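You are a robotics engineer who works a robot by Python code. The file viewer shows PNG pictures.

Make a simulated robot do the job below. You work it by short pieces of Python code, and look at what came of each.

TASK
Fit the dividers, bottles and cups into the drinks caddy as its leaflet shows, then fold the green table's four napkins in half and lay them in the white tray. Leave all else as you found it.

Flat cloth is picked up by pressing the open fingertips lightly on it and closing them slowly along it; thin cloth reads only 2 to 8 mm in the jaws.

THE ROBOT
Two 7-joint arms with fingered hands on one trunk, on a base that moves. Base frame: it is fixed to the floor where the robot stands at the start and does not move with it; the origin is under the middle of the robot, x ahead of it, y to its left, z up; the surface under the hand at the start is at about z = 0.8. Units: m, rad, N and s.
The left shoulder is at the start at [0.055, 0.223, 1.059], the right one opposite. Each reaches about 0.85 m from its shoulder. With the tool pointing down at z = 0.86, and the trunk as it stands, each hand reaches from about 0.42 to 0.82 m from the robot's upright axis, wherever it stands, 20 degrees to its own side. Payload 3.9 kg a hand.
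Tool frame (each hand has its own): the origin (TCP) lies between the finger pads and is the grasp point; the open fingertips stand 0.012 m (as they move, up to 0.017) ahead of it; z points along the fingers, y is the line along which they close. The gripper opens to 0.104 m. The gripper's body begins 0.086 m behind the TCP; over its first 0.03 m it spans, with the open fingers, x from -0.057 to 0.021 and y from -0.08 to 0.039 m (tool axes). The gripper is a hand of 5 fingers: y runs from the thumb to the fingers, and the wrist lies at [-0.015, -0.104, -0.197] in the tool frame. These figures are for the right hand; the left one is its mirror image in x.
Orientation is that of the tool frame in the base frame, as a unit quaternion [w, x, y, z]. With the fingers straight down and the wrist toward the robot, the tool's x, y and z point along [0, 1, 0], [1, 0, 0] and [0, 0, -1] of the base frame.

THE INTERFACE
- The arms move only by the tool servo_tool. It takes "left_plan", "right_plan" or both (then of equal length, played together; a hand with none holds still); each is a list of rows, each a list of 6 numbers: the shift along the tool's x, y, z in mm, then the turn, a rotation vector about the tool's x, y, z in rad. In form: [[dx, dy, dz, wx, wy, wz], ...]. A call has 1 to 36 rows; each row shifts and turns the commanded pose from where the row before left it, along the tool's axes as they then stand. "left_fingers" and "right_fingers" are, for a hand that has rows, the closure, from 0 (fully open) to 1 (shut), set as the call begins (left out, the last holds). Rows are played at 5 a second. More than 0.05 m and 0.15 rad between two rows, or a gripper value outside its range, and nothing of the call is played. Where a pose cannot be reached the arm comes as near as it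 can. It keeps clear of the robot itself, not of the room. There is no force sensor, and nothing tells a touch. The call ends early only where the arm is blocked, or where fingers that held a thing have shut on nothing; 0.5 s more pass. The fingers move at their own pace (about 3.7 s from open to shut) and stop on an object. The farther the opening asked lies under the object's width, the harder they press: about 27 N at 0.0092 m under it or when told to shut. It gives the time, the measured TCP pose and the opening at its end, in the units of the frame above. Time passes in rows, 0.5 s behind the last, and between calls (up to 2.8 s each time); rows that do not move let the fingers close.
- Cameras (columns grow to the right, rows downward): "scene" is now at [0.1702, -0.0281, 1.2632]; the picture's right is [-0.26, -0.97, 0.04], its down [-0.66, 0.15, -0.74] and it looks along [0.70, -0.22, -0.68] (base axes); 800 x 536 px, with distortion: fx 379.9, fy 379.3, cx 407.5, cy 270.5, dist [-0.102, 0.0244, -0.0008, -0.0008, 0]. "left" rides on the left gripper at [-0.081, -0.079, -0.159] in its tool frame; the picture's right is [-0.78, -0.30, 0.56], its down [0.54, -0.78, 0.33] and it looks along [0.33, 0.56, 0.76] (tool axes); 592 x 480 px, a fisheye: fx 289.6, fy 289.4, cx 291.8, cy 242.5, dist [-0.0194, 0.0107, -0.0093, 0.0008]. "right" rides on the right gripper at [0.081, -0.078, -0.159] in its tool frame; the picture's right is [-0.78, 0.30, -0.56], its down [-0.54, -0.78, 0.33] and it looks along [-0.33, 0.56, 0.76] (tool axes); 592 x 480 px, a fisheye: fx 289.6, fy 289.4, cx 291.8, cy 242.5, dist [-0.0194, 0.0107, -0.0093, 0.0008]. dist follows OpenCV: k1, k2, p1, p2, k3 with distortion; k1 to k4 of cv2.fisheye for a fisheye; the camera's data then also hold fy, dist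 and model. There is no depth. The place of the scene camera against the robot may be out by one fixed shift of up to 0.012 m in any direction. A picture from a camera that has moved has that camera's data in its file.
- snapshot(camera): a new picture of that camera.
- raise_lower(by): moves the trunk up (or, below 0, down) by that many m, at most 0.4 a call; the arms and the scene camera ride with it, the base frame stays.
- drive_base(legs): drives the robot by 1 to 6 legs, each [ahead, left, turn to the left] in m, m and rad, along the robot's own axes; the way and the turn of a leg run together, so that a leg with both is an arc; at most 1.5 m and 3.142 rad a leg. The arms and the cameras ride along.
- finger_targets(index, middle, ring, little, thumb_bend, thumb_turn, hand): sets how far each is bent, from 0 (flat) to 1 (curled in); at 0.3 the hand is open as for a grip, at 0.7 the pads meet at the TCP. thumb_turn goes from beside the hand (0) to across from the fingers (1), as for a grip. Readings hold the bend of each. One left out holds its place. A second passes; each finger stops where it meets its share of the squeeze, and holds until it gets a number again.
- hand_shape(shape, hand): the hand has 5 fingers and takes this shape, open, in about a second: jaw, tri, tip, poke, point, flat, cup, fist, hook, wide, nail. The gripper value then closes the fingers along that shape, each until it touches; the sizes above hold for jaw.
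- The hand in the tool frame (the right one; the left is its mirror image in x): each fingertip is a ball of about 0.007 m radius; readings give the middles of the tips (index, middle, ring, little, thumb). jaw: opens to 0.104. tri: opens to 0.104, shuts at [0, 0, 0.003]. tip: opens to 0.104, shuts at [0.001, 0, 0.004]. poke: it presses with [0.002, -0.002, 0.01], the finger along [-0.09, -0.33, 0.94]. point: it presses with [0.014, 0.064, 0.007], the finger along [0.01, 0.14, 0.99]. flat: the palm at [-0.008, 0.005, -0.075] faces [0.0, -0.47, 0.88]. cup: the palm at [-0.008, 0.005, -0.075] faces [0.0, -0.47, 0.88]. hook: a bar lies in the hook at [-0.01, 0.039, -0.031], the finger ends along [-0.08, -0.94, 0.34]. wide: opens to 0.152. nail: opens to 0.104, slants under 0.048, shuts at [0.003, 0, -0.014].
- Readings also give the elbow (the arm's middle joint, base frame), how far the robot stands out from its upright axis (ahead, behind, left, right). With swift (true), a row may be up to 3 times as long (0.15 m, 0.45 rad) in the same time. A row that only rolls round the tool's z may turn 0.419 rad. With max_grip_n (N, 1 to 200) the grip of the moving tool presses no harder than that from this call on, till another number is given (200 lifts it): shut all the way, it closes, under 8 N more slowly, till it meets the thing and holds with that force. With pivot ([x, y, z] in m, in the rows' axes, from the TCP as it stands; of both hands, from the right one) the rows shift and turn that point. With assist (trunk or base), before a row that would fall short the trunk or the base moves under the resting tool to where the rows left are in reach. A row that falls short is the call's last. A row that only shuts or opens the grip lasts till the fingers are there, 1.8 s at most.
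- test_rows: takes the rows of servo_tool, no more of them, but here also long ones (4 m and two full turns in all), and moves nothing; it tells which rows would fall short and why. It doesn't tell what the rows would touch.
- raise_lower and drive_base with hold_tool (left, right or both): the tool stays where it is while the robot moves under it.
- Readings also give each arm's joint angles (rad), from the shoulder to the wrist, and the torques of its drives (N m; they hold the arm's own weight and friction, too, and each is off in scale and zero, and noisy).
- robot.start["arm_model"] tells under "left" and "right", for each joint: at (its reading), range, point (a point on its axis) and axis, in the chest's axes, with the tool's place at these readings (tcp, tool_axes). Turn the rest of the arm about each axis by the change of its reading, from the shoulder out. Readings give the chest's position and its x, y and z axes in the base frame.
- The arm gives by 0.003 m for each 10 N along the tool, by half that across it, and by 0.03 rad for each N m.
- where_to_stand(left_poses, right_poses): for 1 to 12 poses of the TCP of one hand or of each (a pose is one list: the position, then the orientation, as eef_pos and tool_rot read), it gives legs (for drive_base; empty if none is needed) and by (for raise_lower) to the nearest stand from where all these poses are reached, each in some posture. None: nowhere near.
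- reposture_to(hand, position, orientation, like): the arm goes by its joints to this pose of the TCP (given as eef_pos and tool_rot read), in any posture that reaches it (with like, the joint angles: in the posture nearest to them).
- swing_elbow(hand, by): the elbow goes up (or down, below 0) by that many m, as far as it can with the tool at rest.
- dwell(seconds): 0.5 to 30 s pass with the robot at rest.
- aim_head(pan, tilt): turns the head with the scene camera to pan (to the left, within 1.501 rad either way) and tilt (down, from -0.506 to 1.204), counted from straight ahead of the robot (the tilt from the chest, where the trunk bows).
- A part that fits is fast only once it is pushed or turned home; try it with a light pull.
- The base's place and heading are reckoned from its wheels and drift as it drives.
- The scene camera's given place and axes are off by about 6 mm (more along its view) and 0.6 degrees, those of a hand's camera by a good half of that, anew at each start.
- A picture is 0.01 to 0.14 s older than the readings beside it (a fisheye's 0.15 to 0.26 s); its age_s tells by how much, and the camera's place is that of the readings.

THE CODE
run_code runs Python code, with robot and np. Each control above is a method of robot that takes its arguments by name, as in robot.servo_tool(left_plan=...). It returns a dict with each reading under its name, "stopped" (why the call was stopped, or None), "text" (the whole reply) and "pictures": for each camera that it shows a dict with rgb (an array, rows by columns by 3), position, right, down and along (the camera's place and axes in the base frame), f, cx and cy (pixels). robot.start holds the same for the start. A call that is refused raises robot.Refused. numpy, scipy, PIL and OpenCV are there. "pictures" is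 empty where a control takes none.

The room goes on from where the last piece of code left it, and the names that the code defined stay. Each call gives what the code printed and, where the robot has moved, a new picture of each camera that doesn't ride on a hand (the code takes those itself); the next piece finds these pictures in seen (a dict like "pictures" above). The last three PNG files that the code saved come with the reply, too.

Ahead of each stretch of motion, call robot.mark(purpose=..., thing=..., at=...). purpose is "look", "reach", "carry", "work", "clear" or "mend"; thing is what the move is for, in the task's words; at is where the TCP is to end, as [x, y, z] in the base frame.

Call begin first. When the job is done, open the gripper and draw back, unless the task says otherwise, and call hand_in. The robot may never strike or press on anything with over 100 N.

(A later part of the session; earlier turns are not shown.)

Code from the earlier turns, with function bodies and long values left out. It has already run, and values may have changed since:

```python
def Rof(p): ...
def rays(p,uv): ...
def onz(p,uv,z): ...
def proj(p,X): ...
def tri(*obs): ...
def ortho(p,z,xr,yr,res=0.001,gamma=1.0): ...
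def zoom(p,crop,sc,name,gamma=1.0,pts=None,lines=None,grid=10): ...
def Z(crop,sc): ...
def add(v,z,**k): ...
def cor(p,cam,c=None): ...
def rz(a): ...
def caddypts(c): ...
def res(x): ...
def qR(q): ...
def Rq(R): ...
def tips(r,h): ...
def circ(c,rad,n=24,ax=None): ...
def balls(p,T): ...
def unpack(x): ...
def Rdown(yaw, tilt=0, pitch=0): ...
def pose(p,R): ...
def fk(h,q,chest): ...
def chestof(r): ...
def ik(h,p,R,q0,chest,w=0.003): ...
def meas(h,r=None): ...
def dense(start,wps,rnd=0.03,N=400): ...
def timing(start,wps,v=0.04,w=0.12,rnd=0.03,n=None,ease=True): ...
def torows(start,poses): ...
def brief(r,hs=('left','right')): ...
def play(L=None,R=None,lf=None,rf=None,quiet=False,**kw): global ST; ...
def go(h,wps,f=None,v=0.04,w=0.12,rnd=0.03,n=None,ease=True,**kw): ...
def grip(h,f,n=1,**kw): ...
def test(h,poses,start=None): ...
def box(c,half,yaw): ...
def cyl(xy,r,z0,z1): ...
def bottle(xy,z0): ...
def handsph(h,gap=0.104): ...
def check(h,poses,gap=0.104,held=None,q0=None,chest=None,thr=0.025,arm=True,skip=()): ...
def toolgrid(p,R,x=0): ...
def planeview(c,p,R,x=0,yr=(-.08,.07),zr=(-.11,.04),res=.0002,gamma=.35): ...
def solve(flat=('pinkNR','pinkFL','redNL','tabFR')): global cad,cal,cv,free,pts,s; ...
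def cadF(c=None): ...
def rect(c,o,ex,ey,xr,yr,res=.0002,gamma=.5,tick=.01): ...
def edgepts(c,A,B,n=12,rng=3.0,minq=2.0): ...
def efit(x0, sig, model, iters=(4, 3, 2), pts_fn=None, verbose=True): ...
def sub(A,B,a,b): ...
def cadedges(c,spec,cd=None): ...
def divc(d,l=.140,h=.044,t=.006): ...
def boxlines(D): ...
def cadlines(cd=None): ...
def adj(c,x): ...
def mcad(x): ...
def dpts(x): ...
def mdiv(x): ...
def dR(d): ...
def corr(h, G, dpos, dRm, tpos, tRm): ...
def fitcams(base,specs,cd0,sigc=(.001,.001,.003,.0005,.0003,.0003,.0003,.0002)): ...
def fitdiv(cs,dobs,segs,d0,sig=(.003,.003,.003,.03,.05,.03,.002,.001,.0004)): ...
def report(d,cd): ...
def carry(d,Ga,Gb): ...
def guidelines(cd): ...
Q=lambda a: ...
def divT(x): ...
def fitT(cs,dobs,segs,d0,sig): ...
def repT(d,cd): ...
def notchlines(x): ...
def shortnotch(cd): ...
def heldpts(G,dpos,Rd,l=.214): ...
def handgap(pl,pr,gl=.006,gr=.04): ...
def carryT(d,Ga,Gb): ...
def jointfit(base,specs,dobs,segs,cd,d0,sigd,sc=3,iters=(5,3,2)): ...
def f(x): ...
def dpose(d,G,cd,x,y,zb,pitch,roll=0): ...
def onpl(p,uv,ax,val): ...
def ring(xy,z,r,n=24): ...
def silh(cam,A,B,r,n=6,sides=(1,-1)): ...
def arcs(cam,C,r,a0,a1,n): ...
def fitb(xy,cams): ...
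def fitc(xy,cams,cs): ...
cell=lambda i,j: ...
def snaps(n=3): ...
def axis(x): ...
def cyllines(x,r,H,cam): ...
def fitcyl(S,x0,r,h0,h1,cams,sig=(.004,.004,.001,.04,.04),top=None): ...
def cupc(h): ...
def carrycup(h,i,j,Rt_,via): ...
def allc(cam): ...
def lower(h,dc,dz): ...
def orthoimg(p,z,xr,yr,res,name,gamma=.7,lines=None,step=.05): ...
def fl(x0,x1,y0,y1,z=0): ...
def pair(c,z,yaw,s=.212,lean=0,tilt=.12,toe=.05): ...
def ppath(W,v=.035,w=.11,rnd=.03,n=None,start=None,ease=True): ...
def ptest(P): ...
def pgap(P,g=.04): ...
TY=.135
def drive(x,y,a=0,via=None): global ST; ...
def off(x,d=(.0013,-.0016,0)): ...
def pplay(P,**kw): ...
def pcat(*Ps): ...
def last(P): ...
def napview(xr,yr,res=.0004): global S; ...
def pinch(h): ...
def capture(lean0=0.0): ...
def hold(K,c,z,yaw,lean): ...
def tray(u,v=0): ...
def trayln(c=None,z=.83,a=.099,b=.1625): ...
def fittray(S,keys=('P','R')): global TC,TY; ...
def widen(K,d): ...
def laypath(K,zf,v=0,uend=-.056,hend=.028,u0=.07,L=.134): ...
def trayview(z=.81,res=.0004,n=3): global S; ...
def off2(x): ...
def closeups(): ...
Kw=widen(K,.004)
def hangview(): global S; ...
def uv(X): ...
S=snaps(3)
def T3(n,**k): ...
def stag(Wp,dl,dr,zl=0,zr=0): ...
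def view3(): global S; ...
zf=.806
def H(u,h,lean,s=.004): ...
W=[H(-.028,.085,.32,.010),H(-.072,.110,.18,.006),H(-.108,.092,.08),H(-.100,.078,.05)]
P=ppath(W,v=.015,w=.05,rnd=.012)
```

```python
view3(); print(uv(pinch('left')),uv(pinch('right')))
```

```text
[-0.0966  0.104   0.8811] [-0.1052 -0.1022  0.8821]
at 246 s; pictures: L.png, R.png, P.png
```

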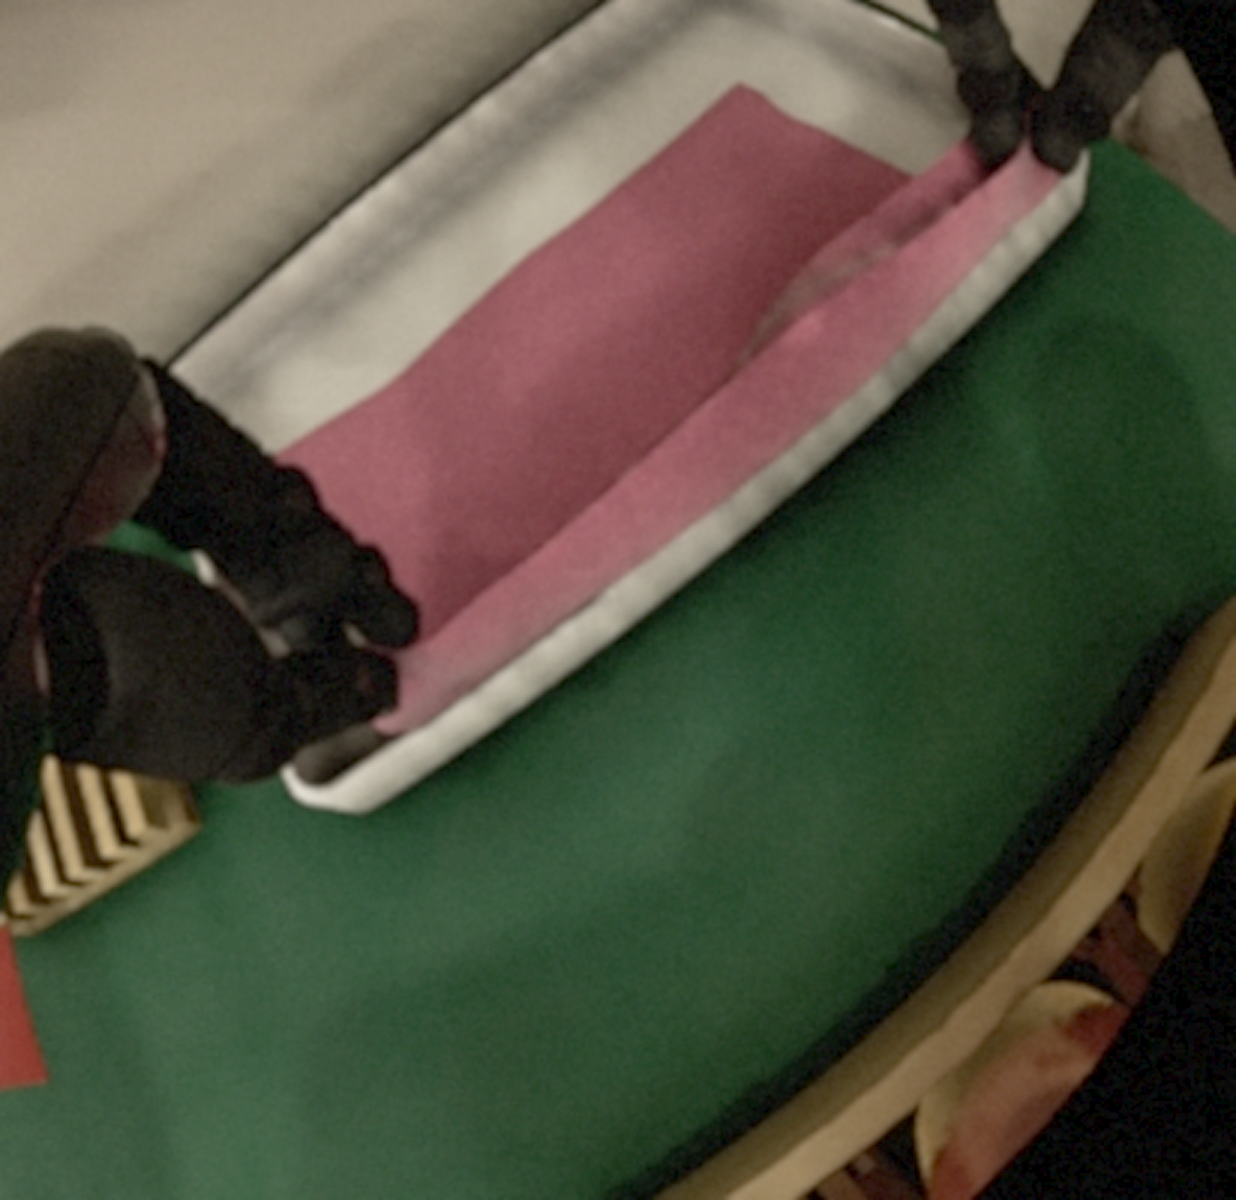

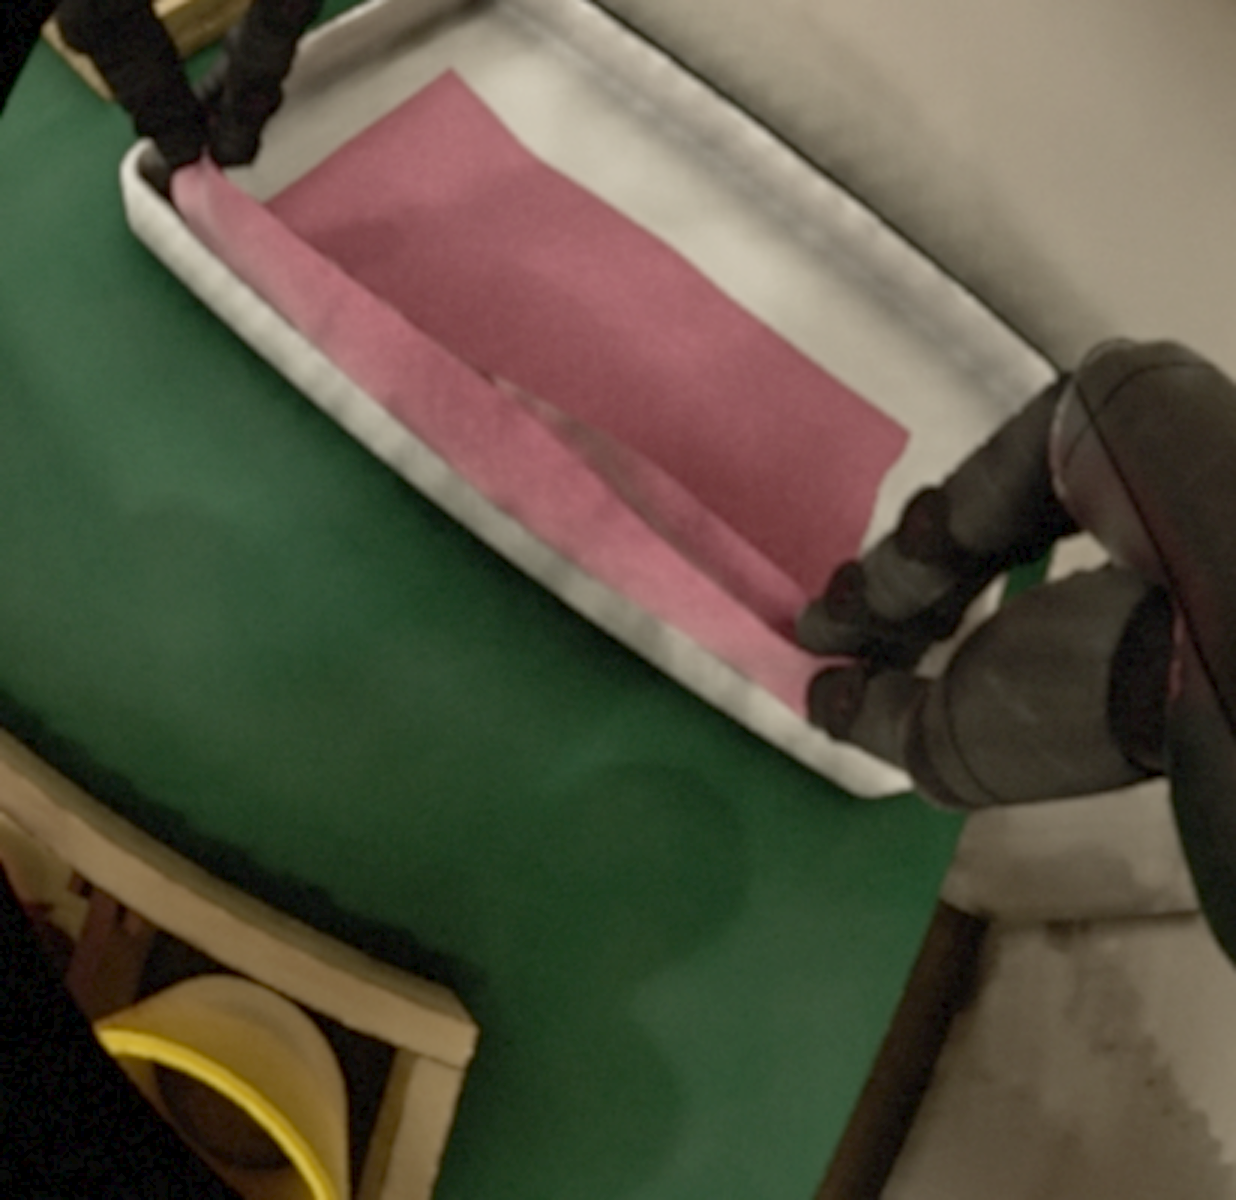

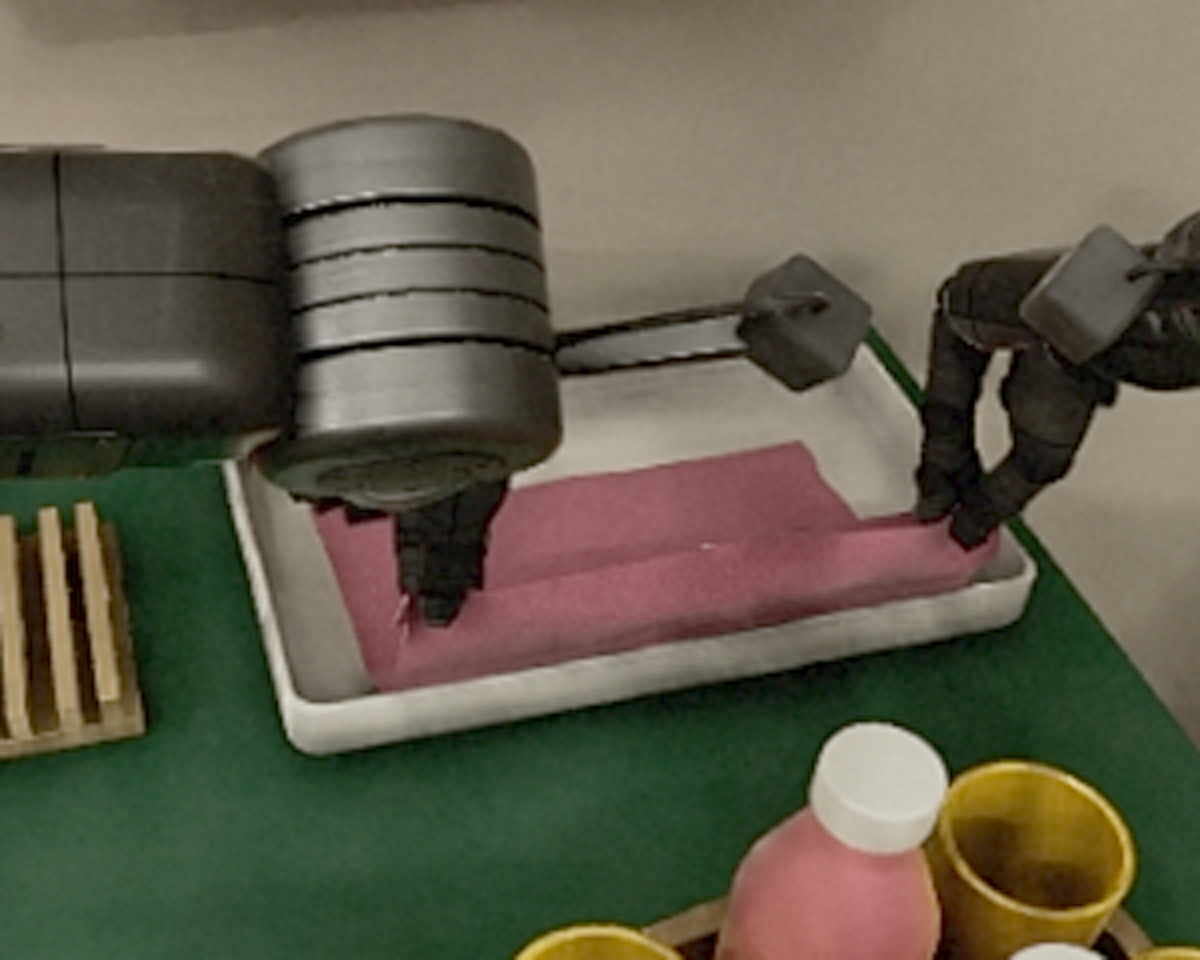

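```python
T3('far R',L=(742,84),R=(908,436),P=(800,442))
T3('far L',R=(452,68),P=(312,506))
T3('far kink',L=(398,380),R=(535,155))
T3('far kink2',L=(520,262),R=(668,245))
T3('tail kink',L=(820,248),R=(608,438))
zoom(S['P'],(370,230,450,310),12,'P.png',.5,grid=0)
zoom(S['P'],(490,215,570,290),12,'R.png',.5,grid=0)
```

```text
far R [ 0.0424 -0.1169  0.8025] [array([0. , 0.4]), array([ 0.3, -0.6]), array([0.2, 0.1])]
far L [0.0469 0.1264 0.8054] [array([ 0.3, -0.4]), array([0.1, 0.3])]
far kink [0.0369 0.0693 0.8031] [array([-0.1, -0.1]), array([-0.1,  0.1])]
far kink2 [0.0428 0.0042 0.8029] [array([0.3, 0.3]), array([ 0.2, -0.3])]
tail kink [-0.0961 -0.031   0.8911] [array([1.6, 1.9]), array([ 1.5, -2.1])]
at 246 s; pictures: P.png, R.png
```

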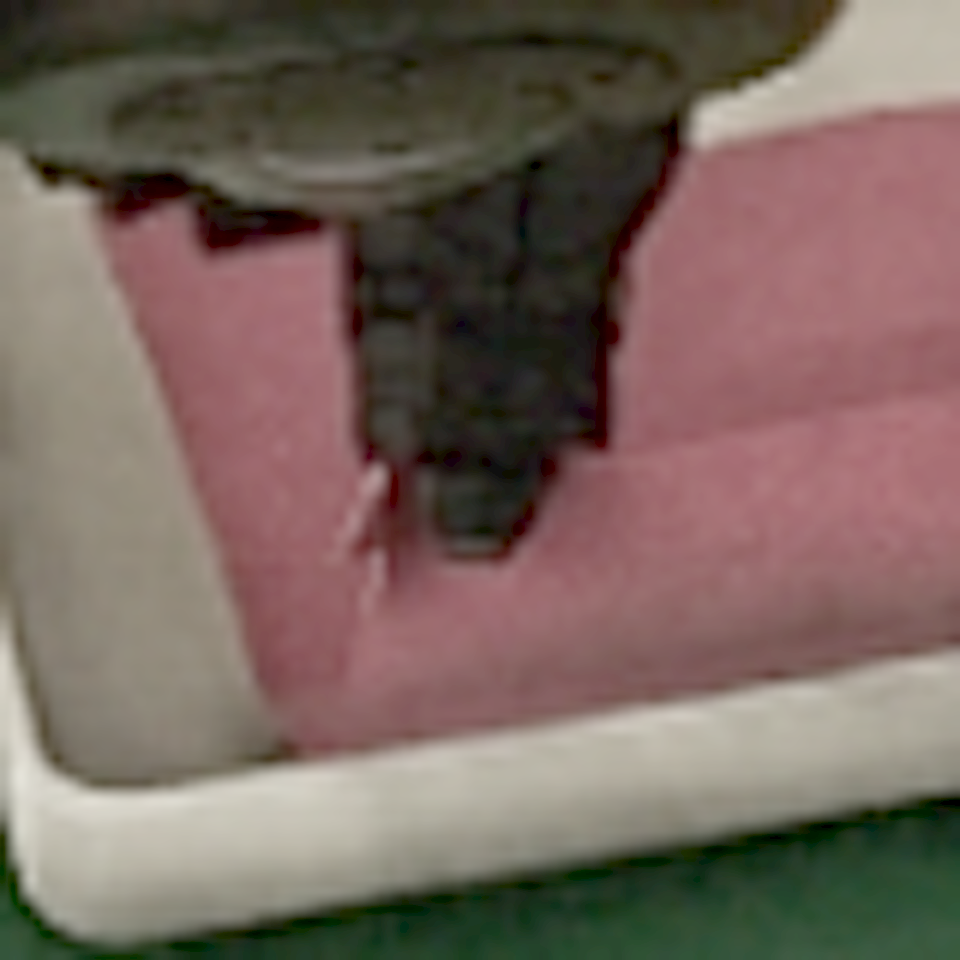

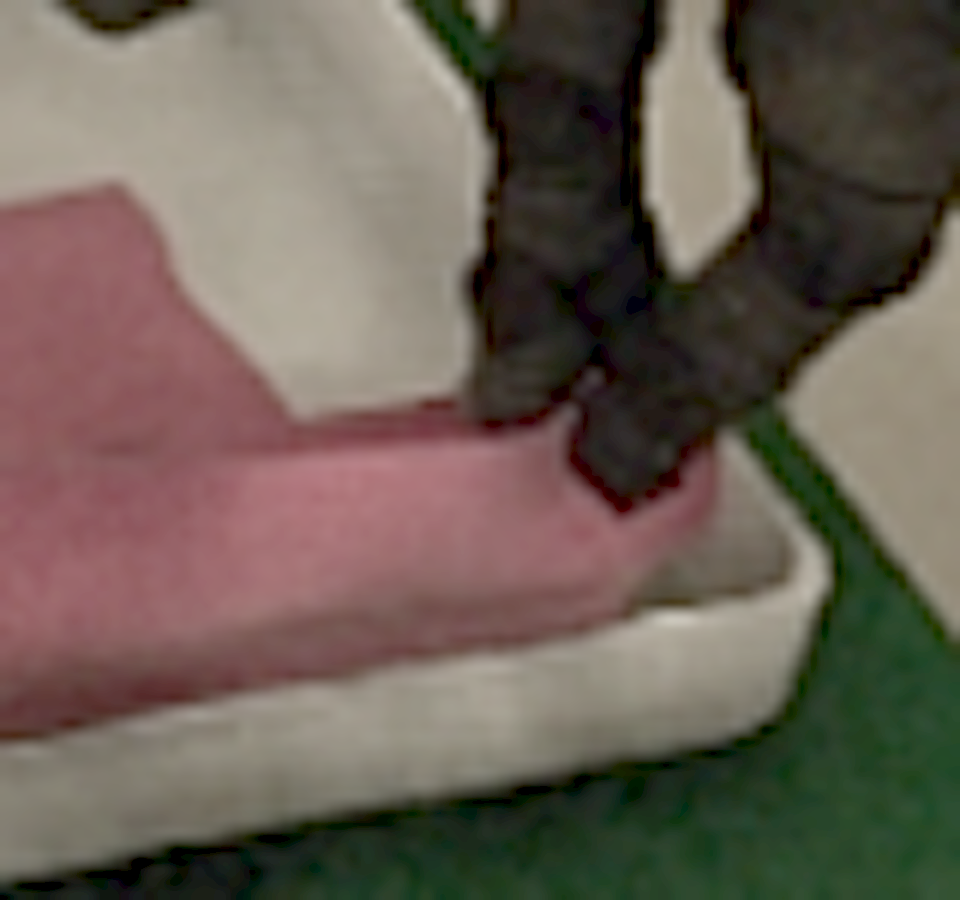

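```python
W=[H(-.066,.076,.06),H(-.032,.050,.07),H(-.014,.026,.07,.005)]
P=ppath(W,v=.014,w=.05,rnd=.012)
t=ptest(P); print(t[:60])
for h in P: check(h,P[h],gap=0.0,thr=.02)
assert t.startswith('every')
robot.mark(purpose='work',thing='pink napkin',at=[float(x) for x in W[-1]['right'][0]])
pplay(P,lf=1.0,rf=1.0,max_grip_n=7)
```

```text
every row is in reach
left fingertips at the last pose, as n
left 10 rows; close: {('tray', 'fing'): (0.0155, 9), ('table', 'fing'): (0.0187, 9), ('table', 'thumb'): (0.0193, 9)} ik err 0.0000 q [ 1.81  0.08 -1.82  1.23  1.03 -1.07  1.37] elbow [0.5305 0.2681 1.0793]
right 10 rows; close: {('tray', 'fing'): (0.0093, 9), ('table', 'fing'): (0.0174, 9), ('table', 'thumb'): (0.018, 9)} ik err 0.0000 q [-0.96  2.49  0.64  1.4   1.84 -0.35  0.42] elbow [ 0.4591 -0.3758  1.1603]
left pos [ 0.7949 -0.0106  0.8336] err mm [-2.9  4.   0.9] rot err [0.006 0.003 0.002] gap 0.0 elbow [0.529, 0.275, 1.082] 
   q [1.813, 0.101, -1.819, 1.265, 1.021, -1.089, 1.381] tq [19.59, 0.44, 4.05, -1.22, -0.91, -0.09, -0.29]
right pos [ 0.8157 -0.2171  0.8352] err mm [-0.2  4.   3.8] rot err [-0.002 -0.007  0.002] gap 0.0 elbow [0.456, -0.377, 1.163] 
   q [-0.955, 2.482, 0.66, 1.424, 1.773, -0.363, 0.48] tq [17.99, 2.69, 5.16, -3.24, -0.41, 0.71, 0.04]
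at 252 s; pictures: scene
```

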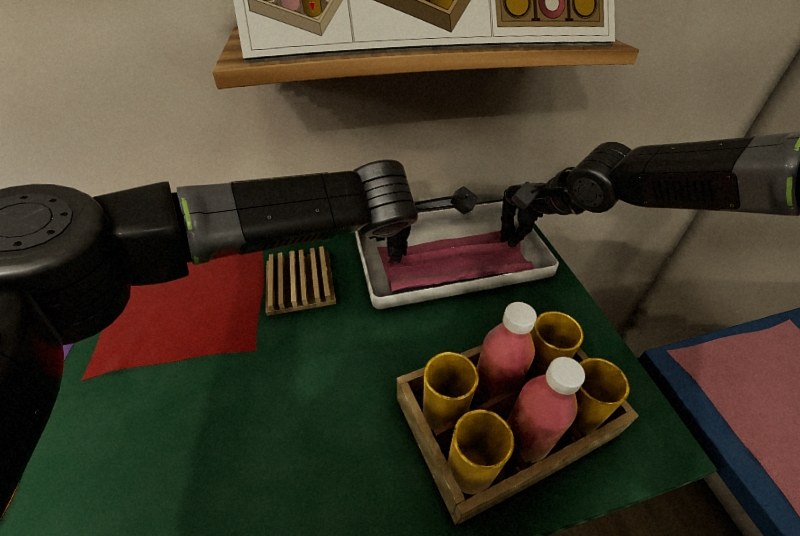

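```python
view3(); print(uv(pinch('left')),uv(pinch('right')))
```

```text
[-0.0094  0.1043  0.829 ] [-0.0191 -0.103   0.8306]
at 253 s; pictures: L.png, R.png, P.png
```

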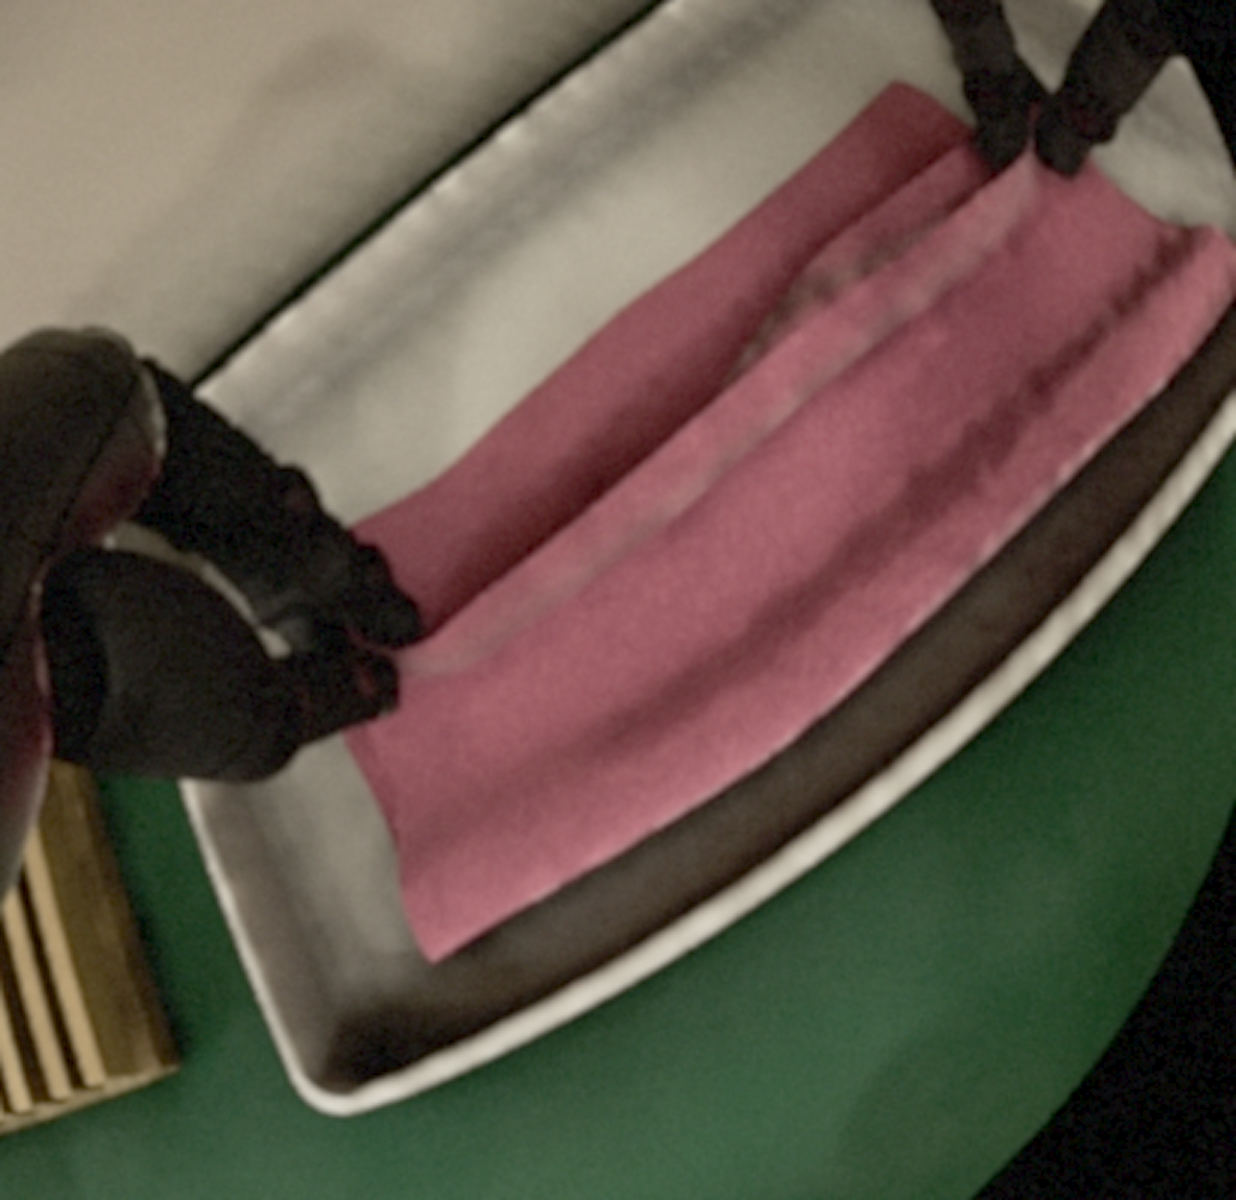

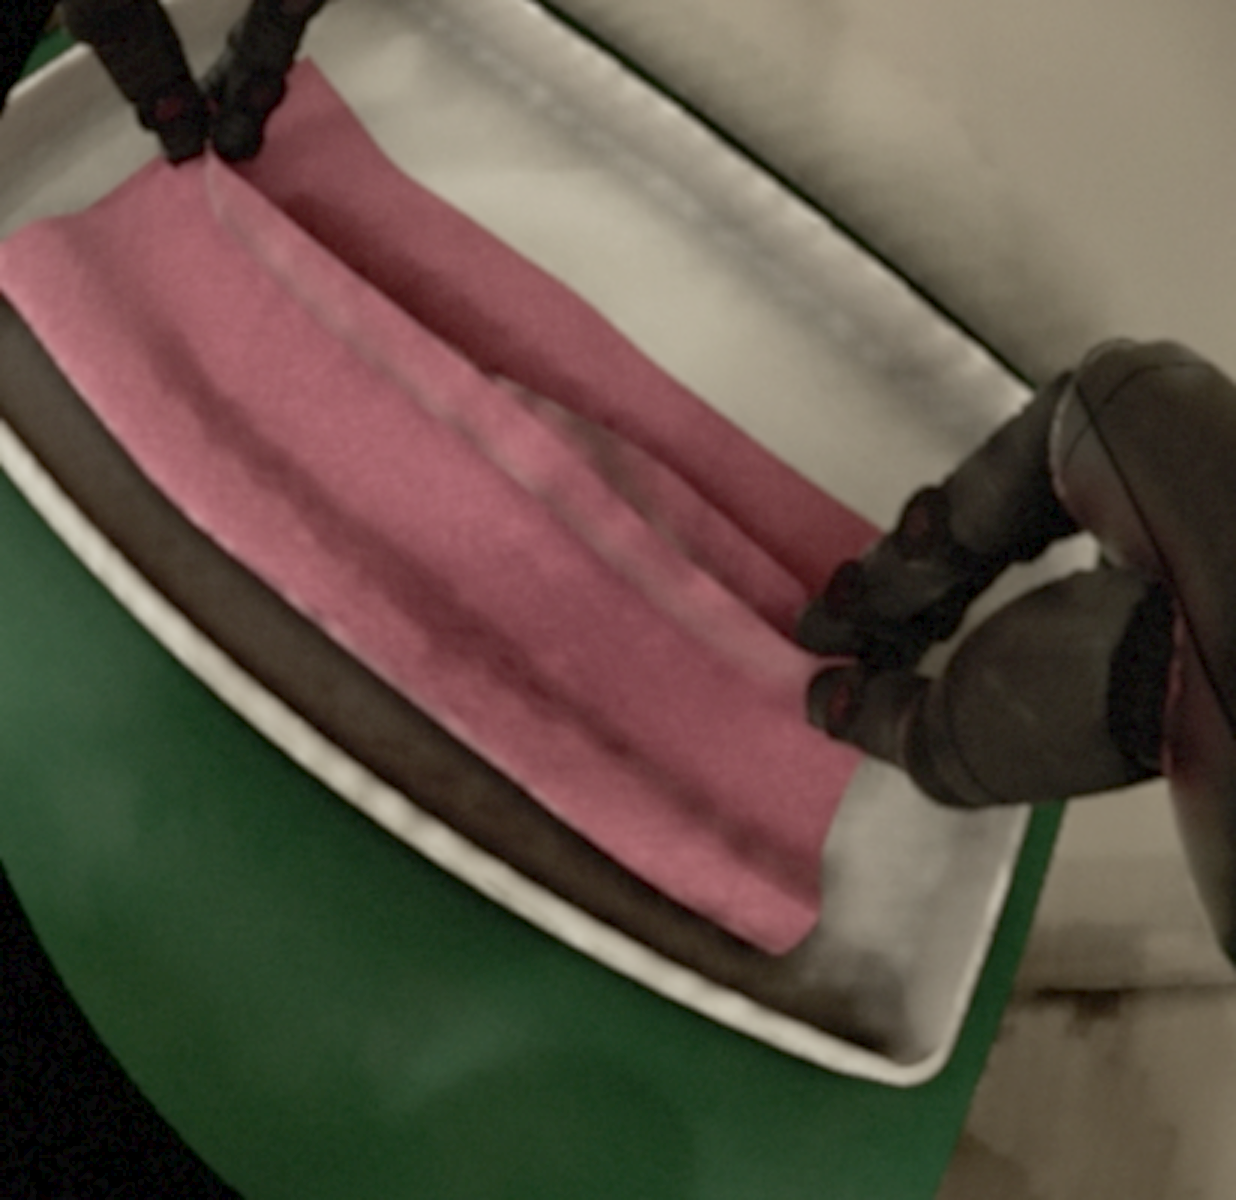

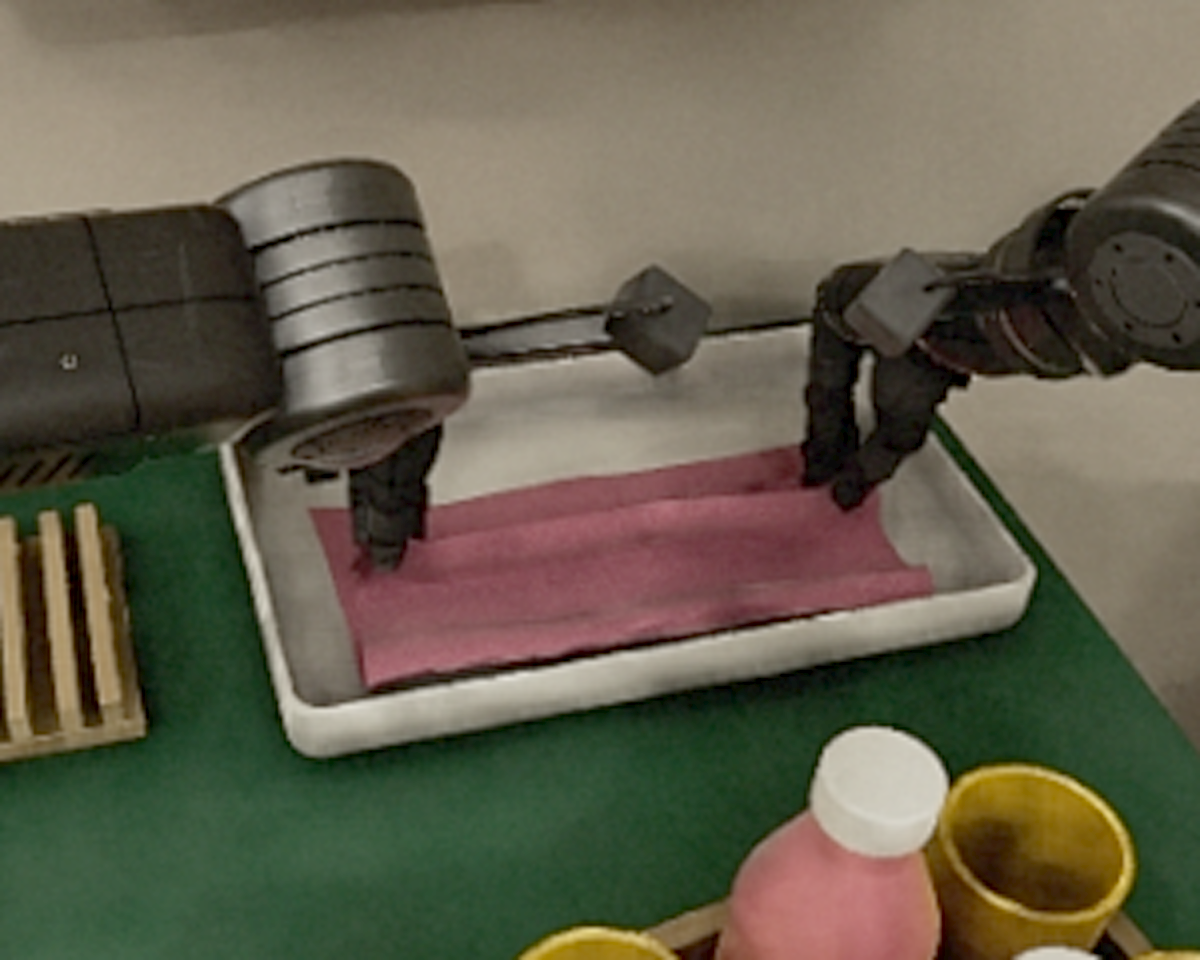

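```python
T3('fold L',L=(435,962),P=(368,686))
T3('fold R',R=(782,955),P=(934,593))
T3('fold R top',R=(818,915),P=(927,568),L=(1212,228))
T3('valley R',R=(820,860),P=(905,563),L=(1175,225))
T3('L side',L=(400,880),R=(30,222))
T3('L side2',L=(388,820),R=(82,212))
T3('fold mid',L=(790,745),R=(155,485))
```

```text
fold L [-0.0735  0.1266  0.8131] [array([0.2, 0. ]), array([-0.1, -0.1])]
fold R [-0.0801 -0.1233  0.8149] [array([-0.3, -0.3]), array([ 0.2, -0. ])]
fold R top [-0.0665 -0.1267  0.8161] [array([ 0.3, -2.5]), array([0.2, 0.2]), array([1.4, 0.8])]
valley R [-0.0546 -0.1243  0.8095] [array([-1.4, -0.4]), array([ 0.6, -0.1]), array([-0.4, -0.3])]
L side [-0.0558  0.1231  0.8184] [array([1.3, 2.2]), array([ 1.6, -1.8])]
L side2 [-0.0383  0.1245  0.8067] [array([1.9, 2.8]), array([ 2. , -2.4])]
fold mid [-0.0776  0.0396  0.8212] [array([0.2, 0.3]), array([ 0.2, -0.2])]
at 253 s; pictures: none, as the robot has not moved
```

```python
P1=ppath([H(.000,.035,.07,.005)],n=5,ease=False)
W=[H(.016,.048,.08,.005),H(.010,.075,.12,.003),H(-.01,.11,.15,0)]
P2=ppath(W,v=.018,w=.05,rnd=.012,start=last(P1))
P=pcat(P1,P2)
t=ptest(P); print(t[:60],len(P['left']))
for h in P: check(h,P[h],gap=0.03,thr=.02)
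assert t.startswith('every')
robot.mark(purpose='clear',thing='pink napkin',at=[float(x) for x in W[-1]['right'][0]])
pplay(P,lf=.74,rf=.74)
```

```text
every row is in reach
left fingertips at the last pose, as n 12
left 12 rows; close: {('tray', 'fing'): (0.0192, 0)} ik err 0.0000 q [ 1.94  0.11 -1.77  1.31  1.05 -1.16  1.36] elbow [0.5249 0.2763 1.1243]
right 12 rows; close: {('table', 'thumb'): (0.0187, 0), ('tray', 'fing'): (0.0126, 0)} ik err 0.0000 q [-0.84  2.44  0.73  1.43  1.82 -0.46  0.41] elbow [ 0.4368 -0.3893  1.186 ]
left pos [ 0.7947 -0.0113  0.9178] err mm [-2.   3.5  0.7] rot err [0.003 0.008 0.001] gap 0.0272 elbow [0.523, 0.282, 1.125] 
   q [1.946, 0.124, -1.759, 1.33, 1.059, -1.176, 1.361] tq [19.88, 1.58, 4.47, -1.18, -0.9, 0.06, -0.19]
right pos [ 0.8244 -0.215   0.9197] err mm [-0.4  4.8  4. ] rot err [-0.002 -0.008  0.002] gap 0.0279 elbow [0.434, -0.387, 1.192] 
   q [-0.815, 2.443, 0.716, 1.454, 1.796, -0.452, 0.449] tq [16.97, 3.29, 6.18, -3.23, -0.15, 0.75, 0.05]
at 256 s; pictures: scene
```

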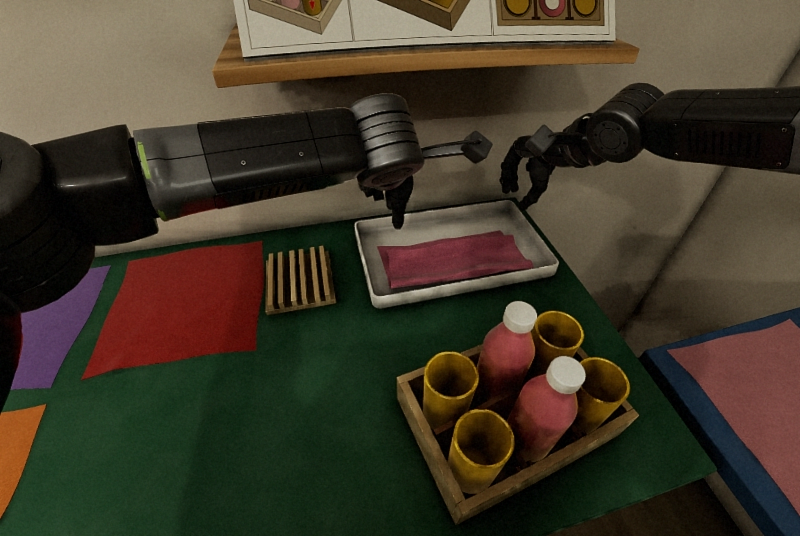

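```python
trayview(.808); zoom(S['P'],(330,180,580,330),5,'P.png',.6,grid=0)
```

```text
at 256 s; pictures: o2.png, o1.png, P.png
```

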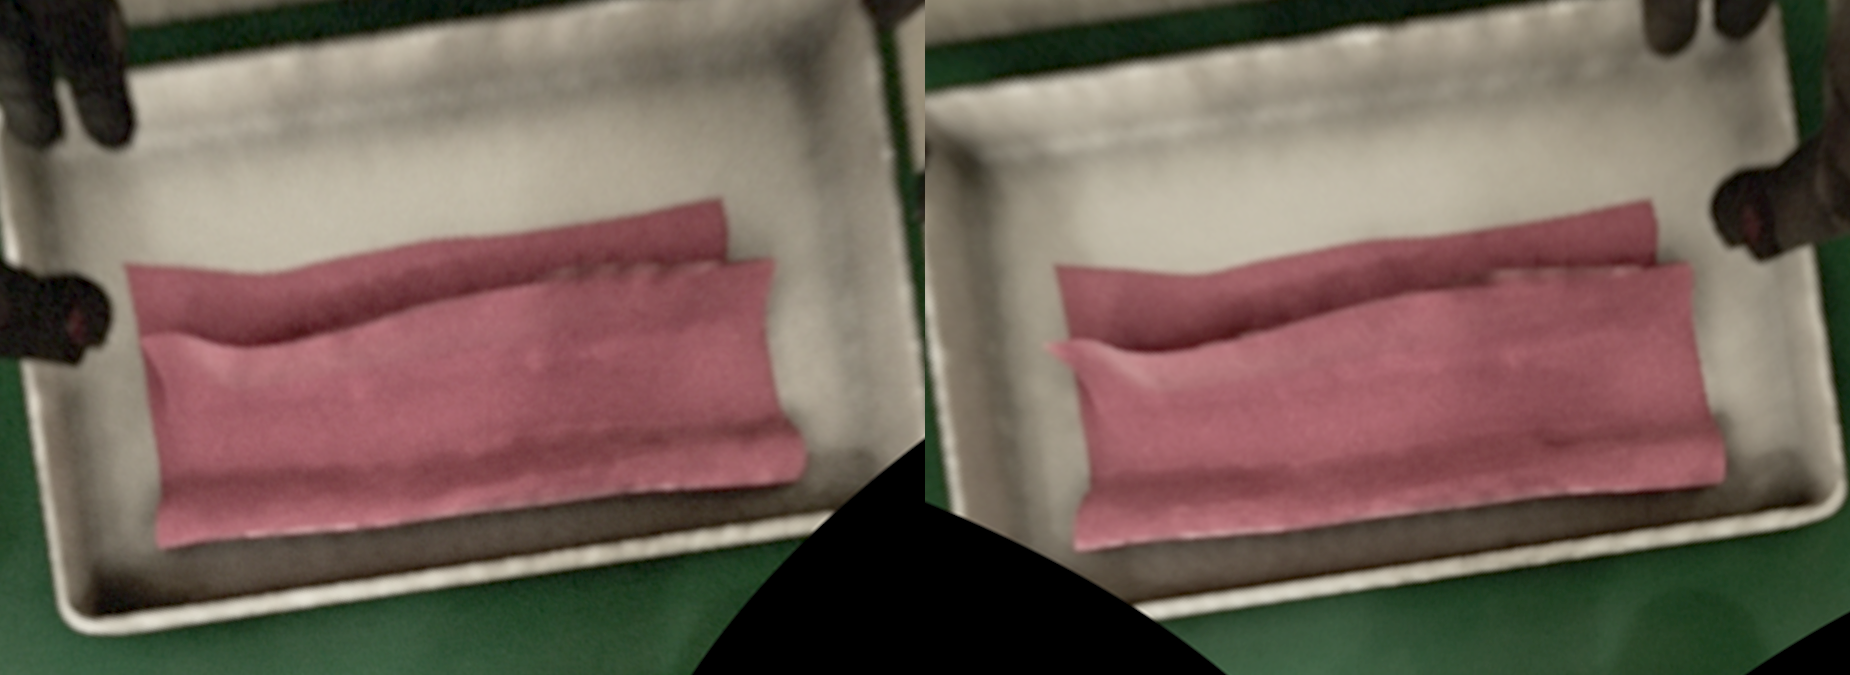

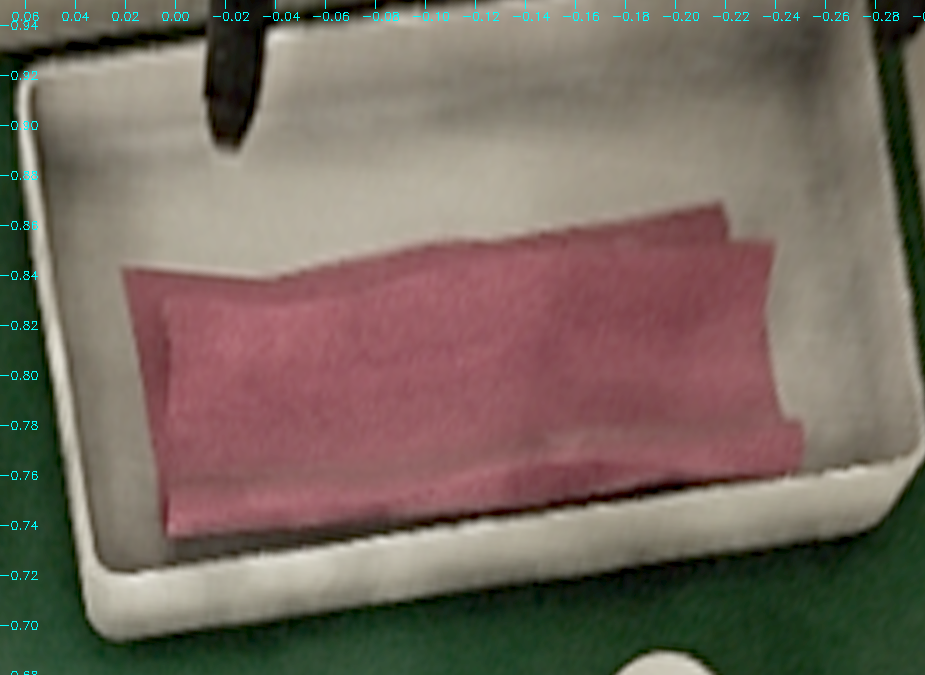

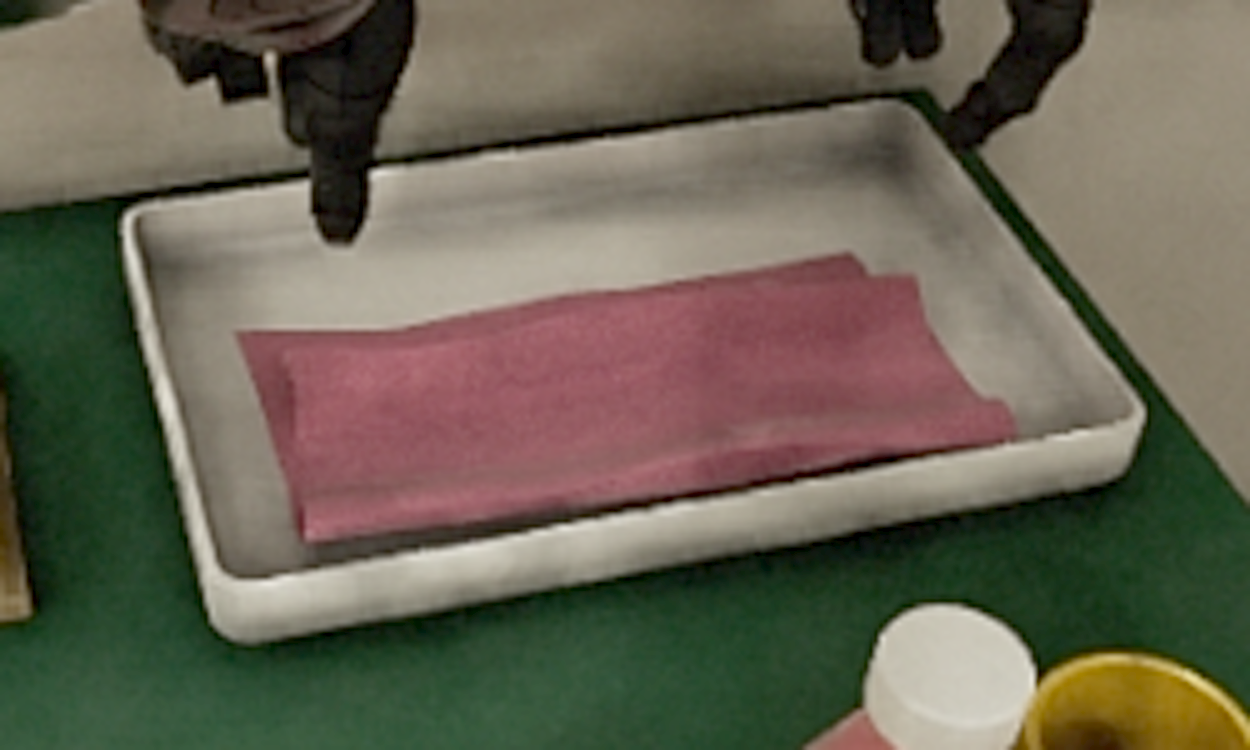

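```python
def o2px(k,p,z=.808,xr=(.68,.95),yr=(-.30,.07),res=.0004): return proj(S[k],np.array([[xr[1]-p[1]*res,yr[1]-p[0]*res,z]]))[0]
def TO(n,z=.808,**k):
    X,e=tri(*[(S[c],o2px(c,p,z)) for c,p in k.items()]); print(n,uv(X).round(4),e); return X
a=TO('upL',L=(140,338),R=(118,343),P=(168,297))
b=TO('upR',L=(775,260),R=(766,266),P=(774,243))
c=TO('loL',L=(124,264),R=(129,266),P=(121,267))
d=TO('loR',L=(722,199),R=(727,200),P=(722,203))
TO('dip',L=(245,347),R=(222,352),P=(275,307))
TO('mid',L=(440,300),R=(425,308),P=(440,255))
TO('foldL',L=(159,548),R=(150,551),P=(167,536))
print(np.linalg.norm(a-c),np.linalg.norm(b-d))
zoom(S['R'],(90,120,230,260),8,'R.png',.6,grid=0)
zoom(S['L'],(400,110,540,250),8,'L.png',.6,grid=0)
```

```text
upL [0.0035 0.1172 0.8335] [array([0.2, 0.2]), array([ 0.1, -0.1]), array([-0.1, -0.1])]
upR [ 0.0045 -0.1223  0.8203] [array([0.5, 0.4]), array([ 0.1, -0.9]), array([0.1, 0.1])]
loL [0.0489 0.1281 0.805 ] [array([0.3, 0.1]), array([ 0.2, -0.7]), array([0.1, 0.3])]
loR [ 0.0407 -0.1156  0.8042] [array([ 0.2, -0.1]), array([-0.1, -0.7]), array([0.2, 0.2])]
dip [-0.0067  0.0791  0.8354] [array([1.3, 0.1]), array([-0.1,  0.6]), array([-0.8, -0.6])]
mid [0.0045 0.0088 0.8293] [array([-1.4,  0.3]), array([-0.2, -3.4]), array([2. , 1.3])]
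foldL [-0.0693  0.1276  0.8158] [array([-0. ,  0.7]), array([0.4, 0.5]), array([-0.2, -0.3])]
0.0547075263346114 0.04012933259509835
at 256 s; pictures: R.png, L.png
```

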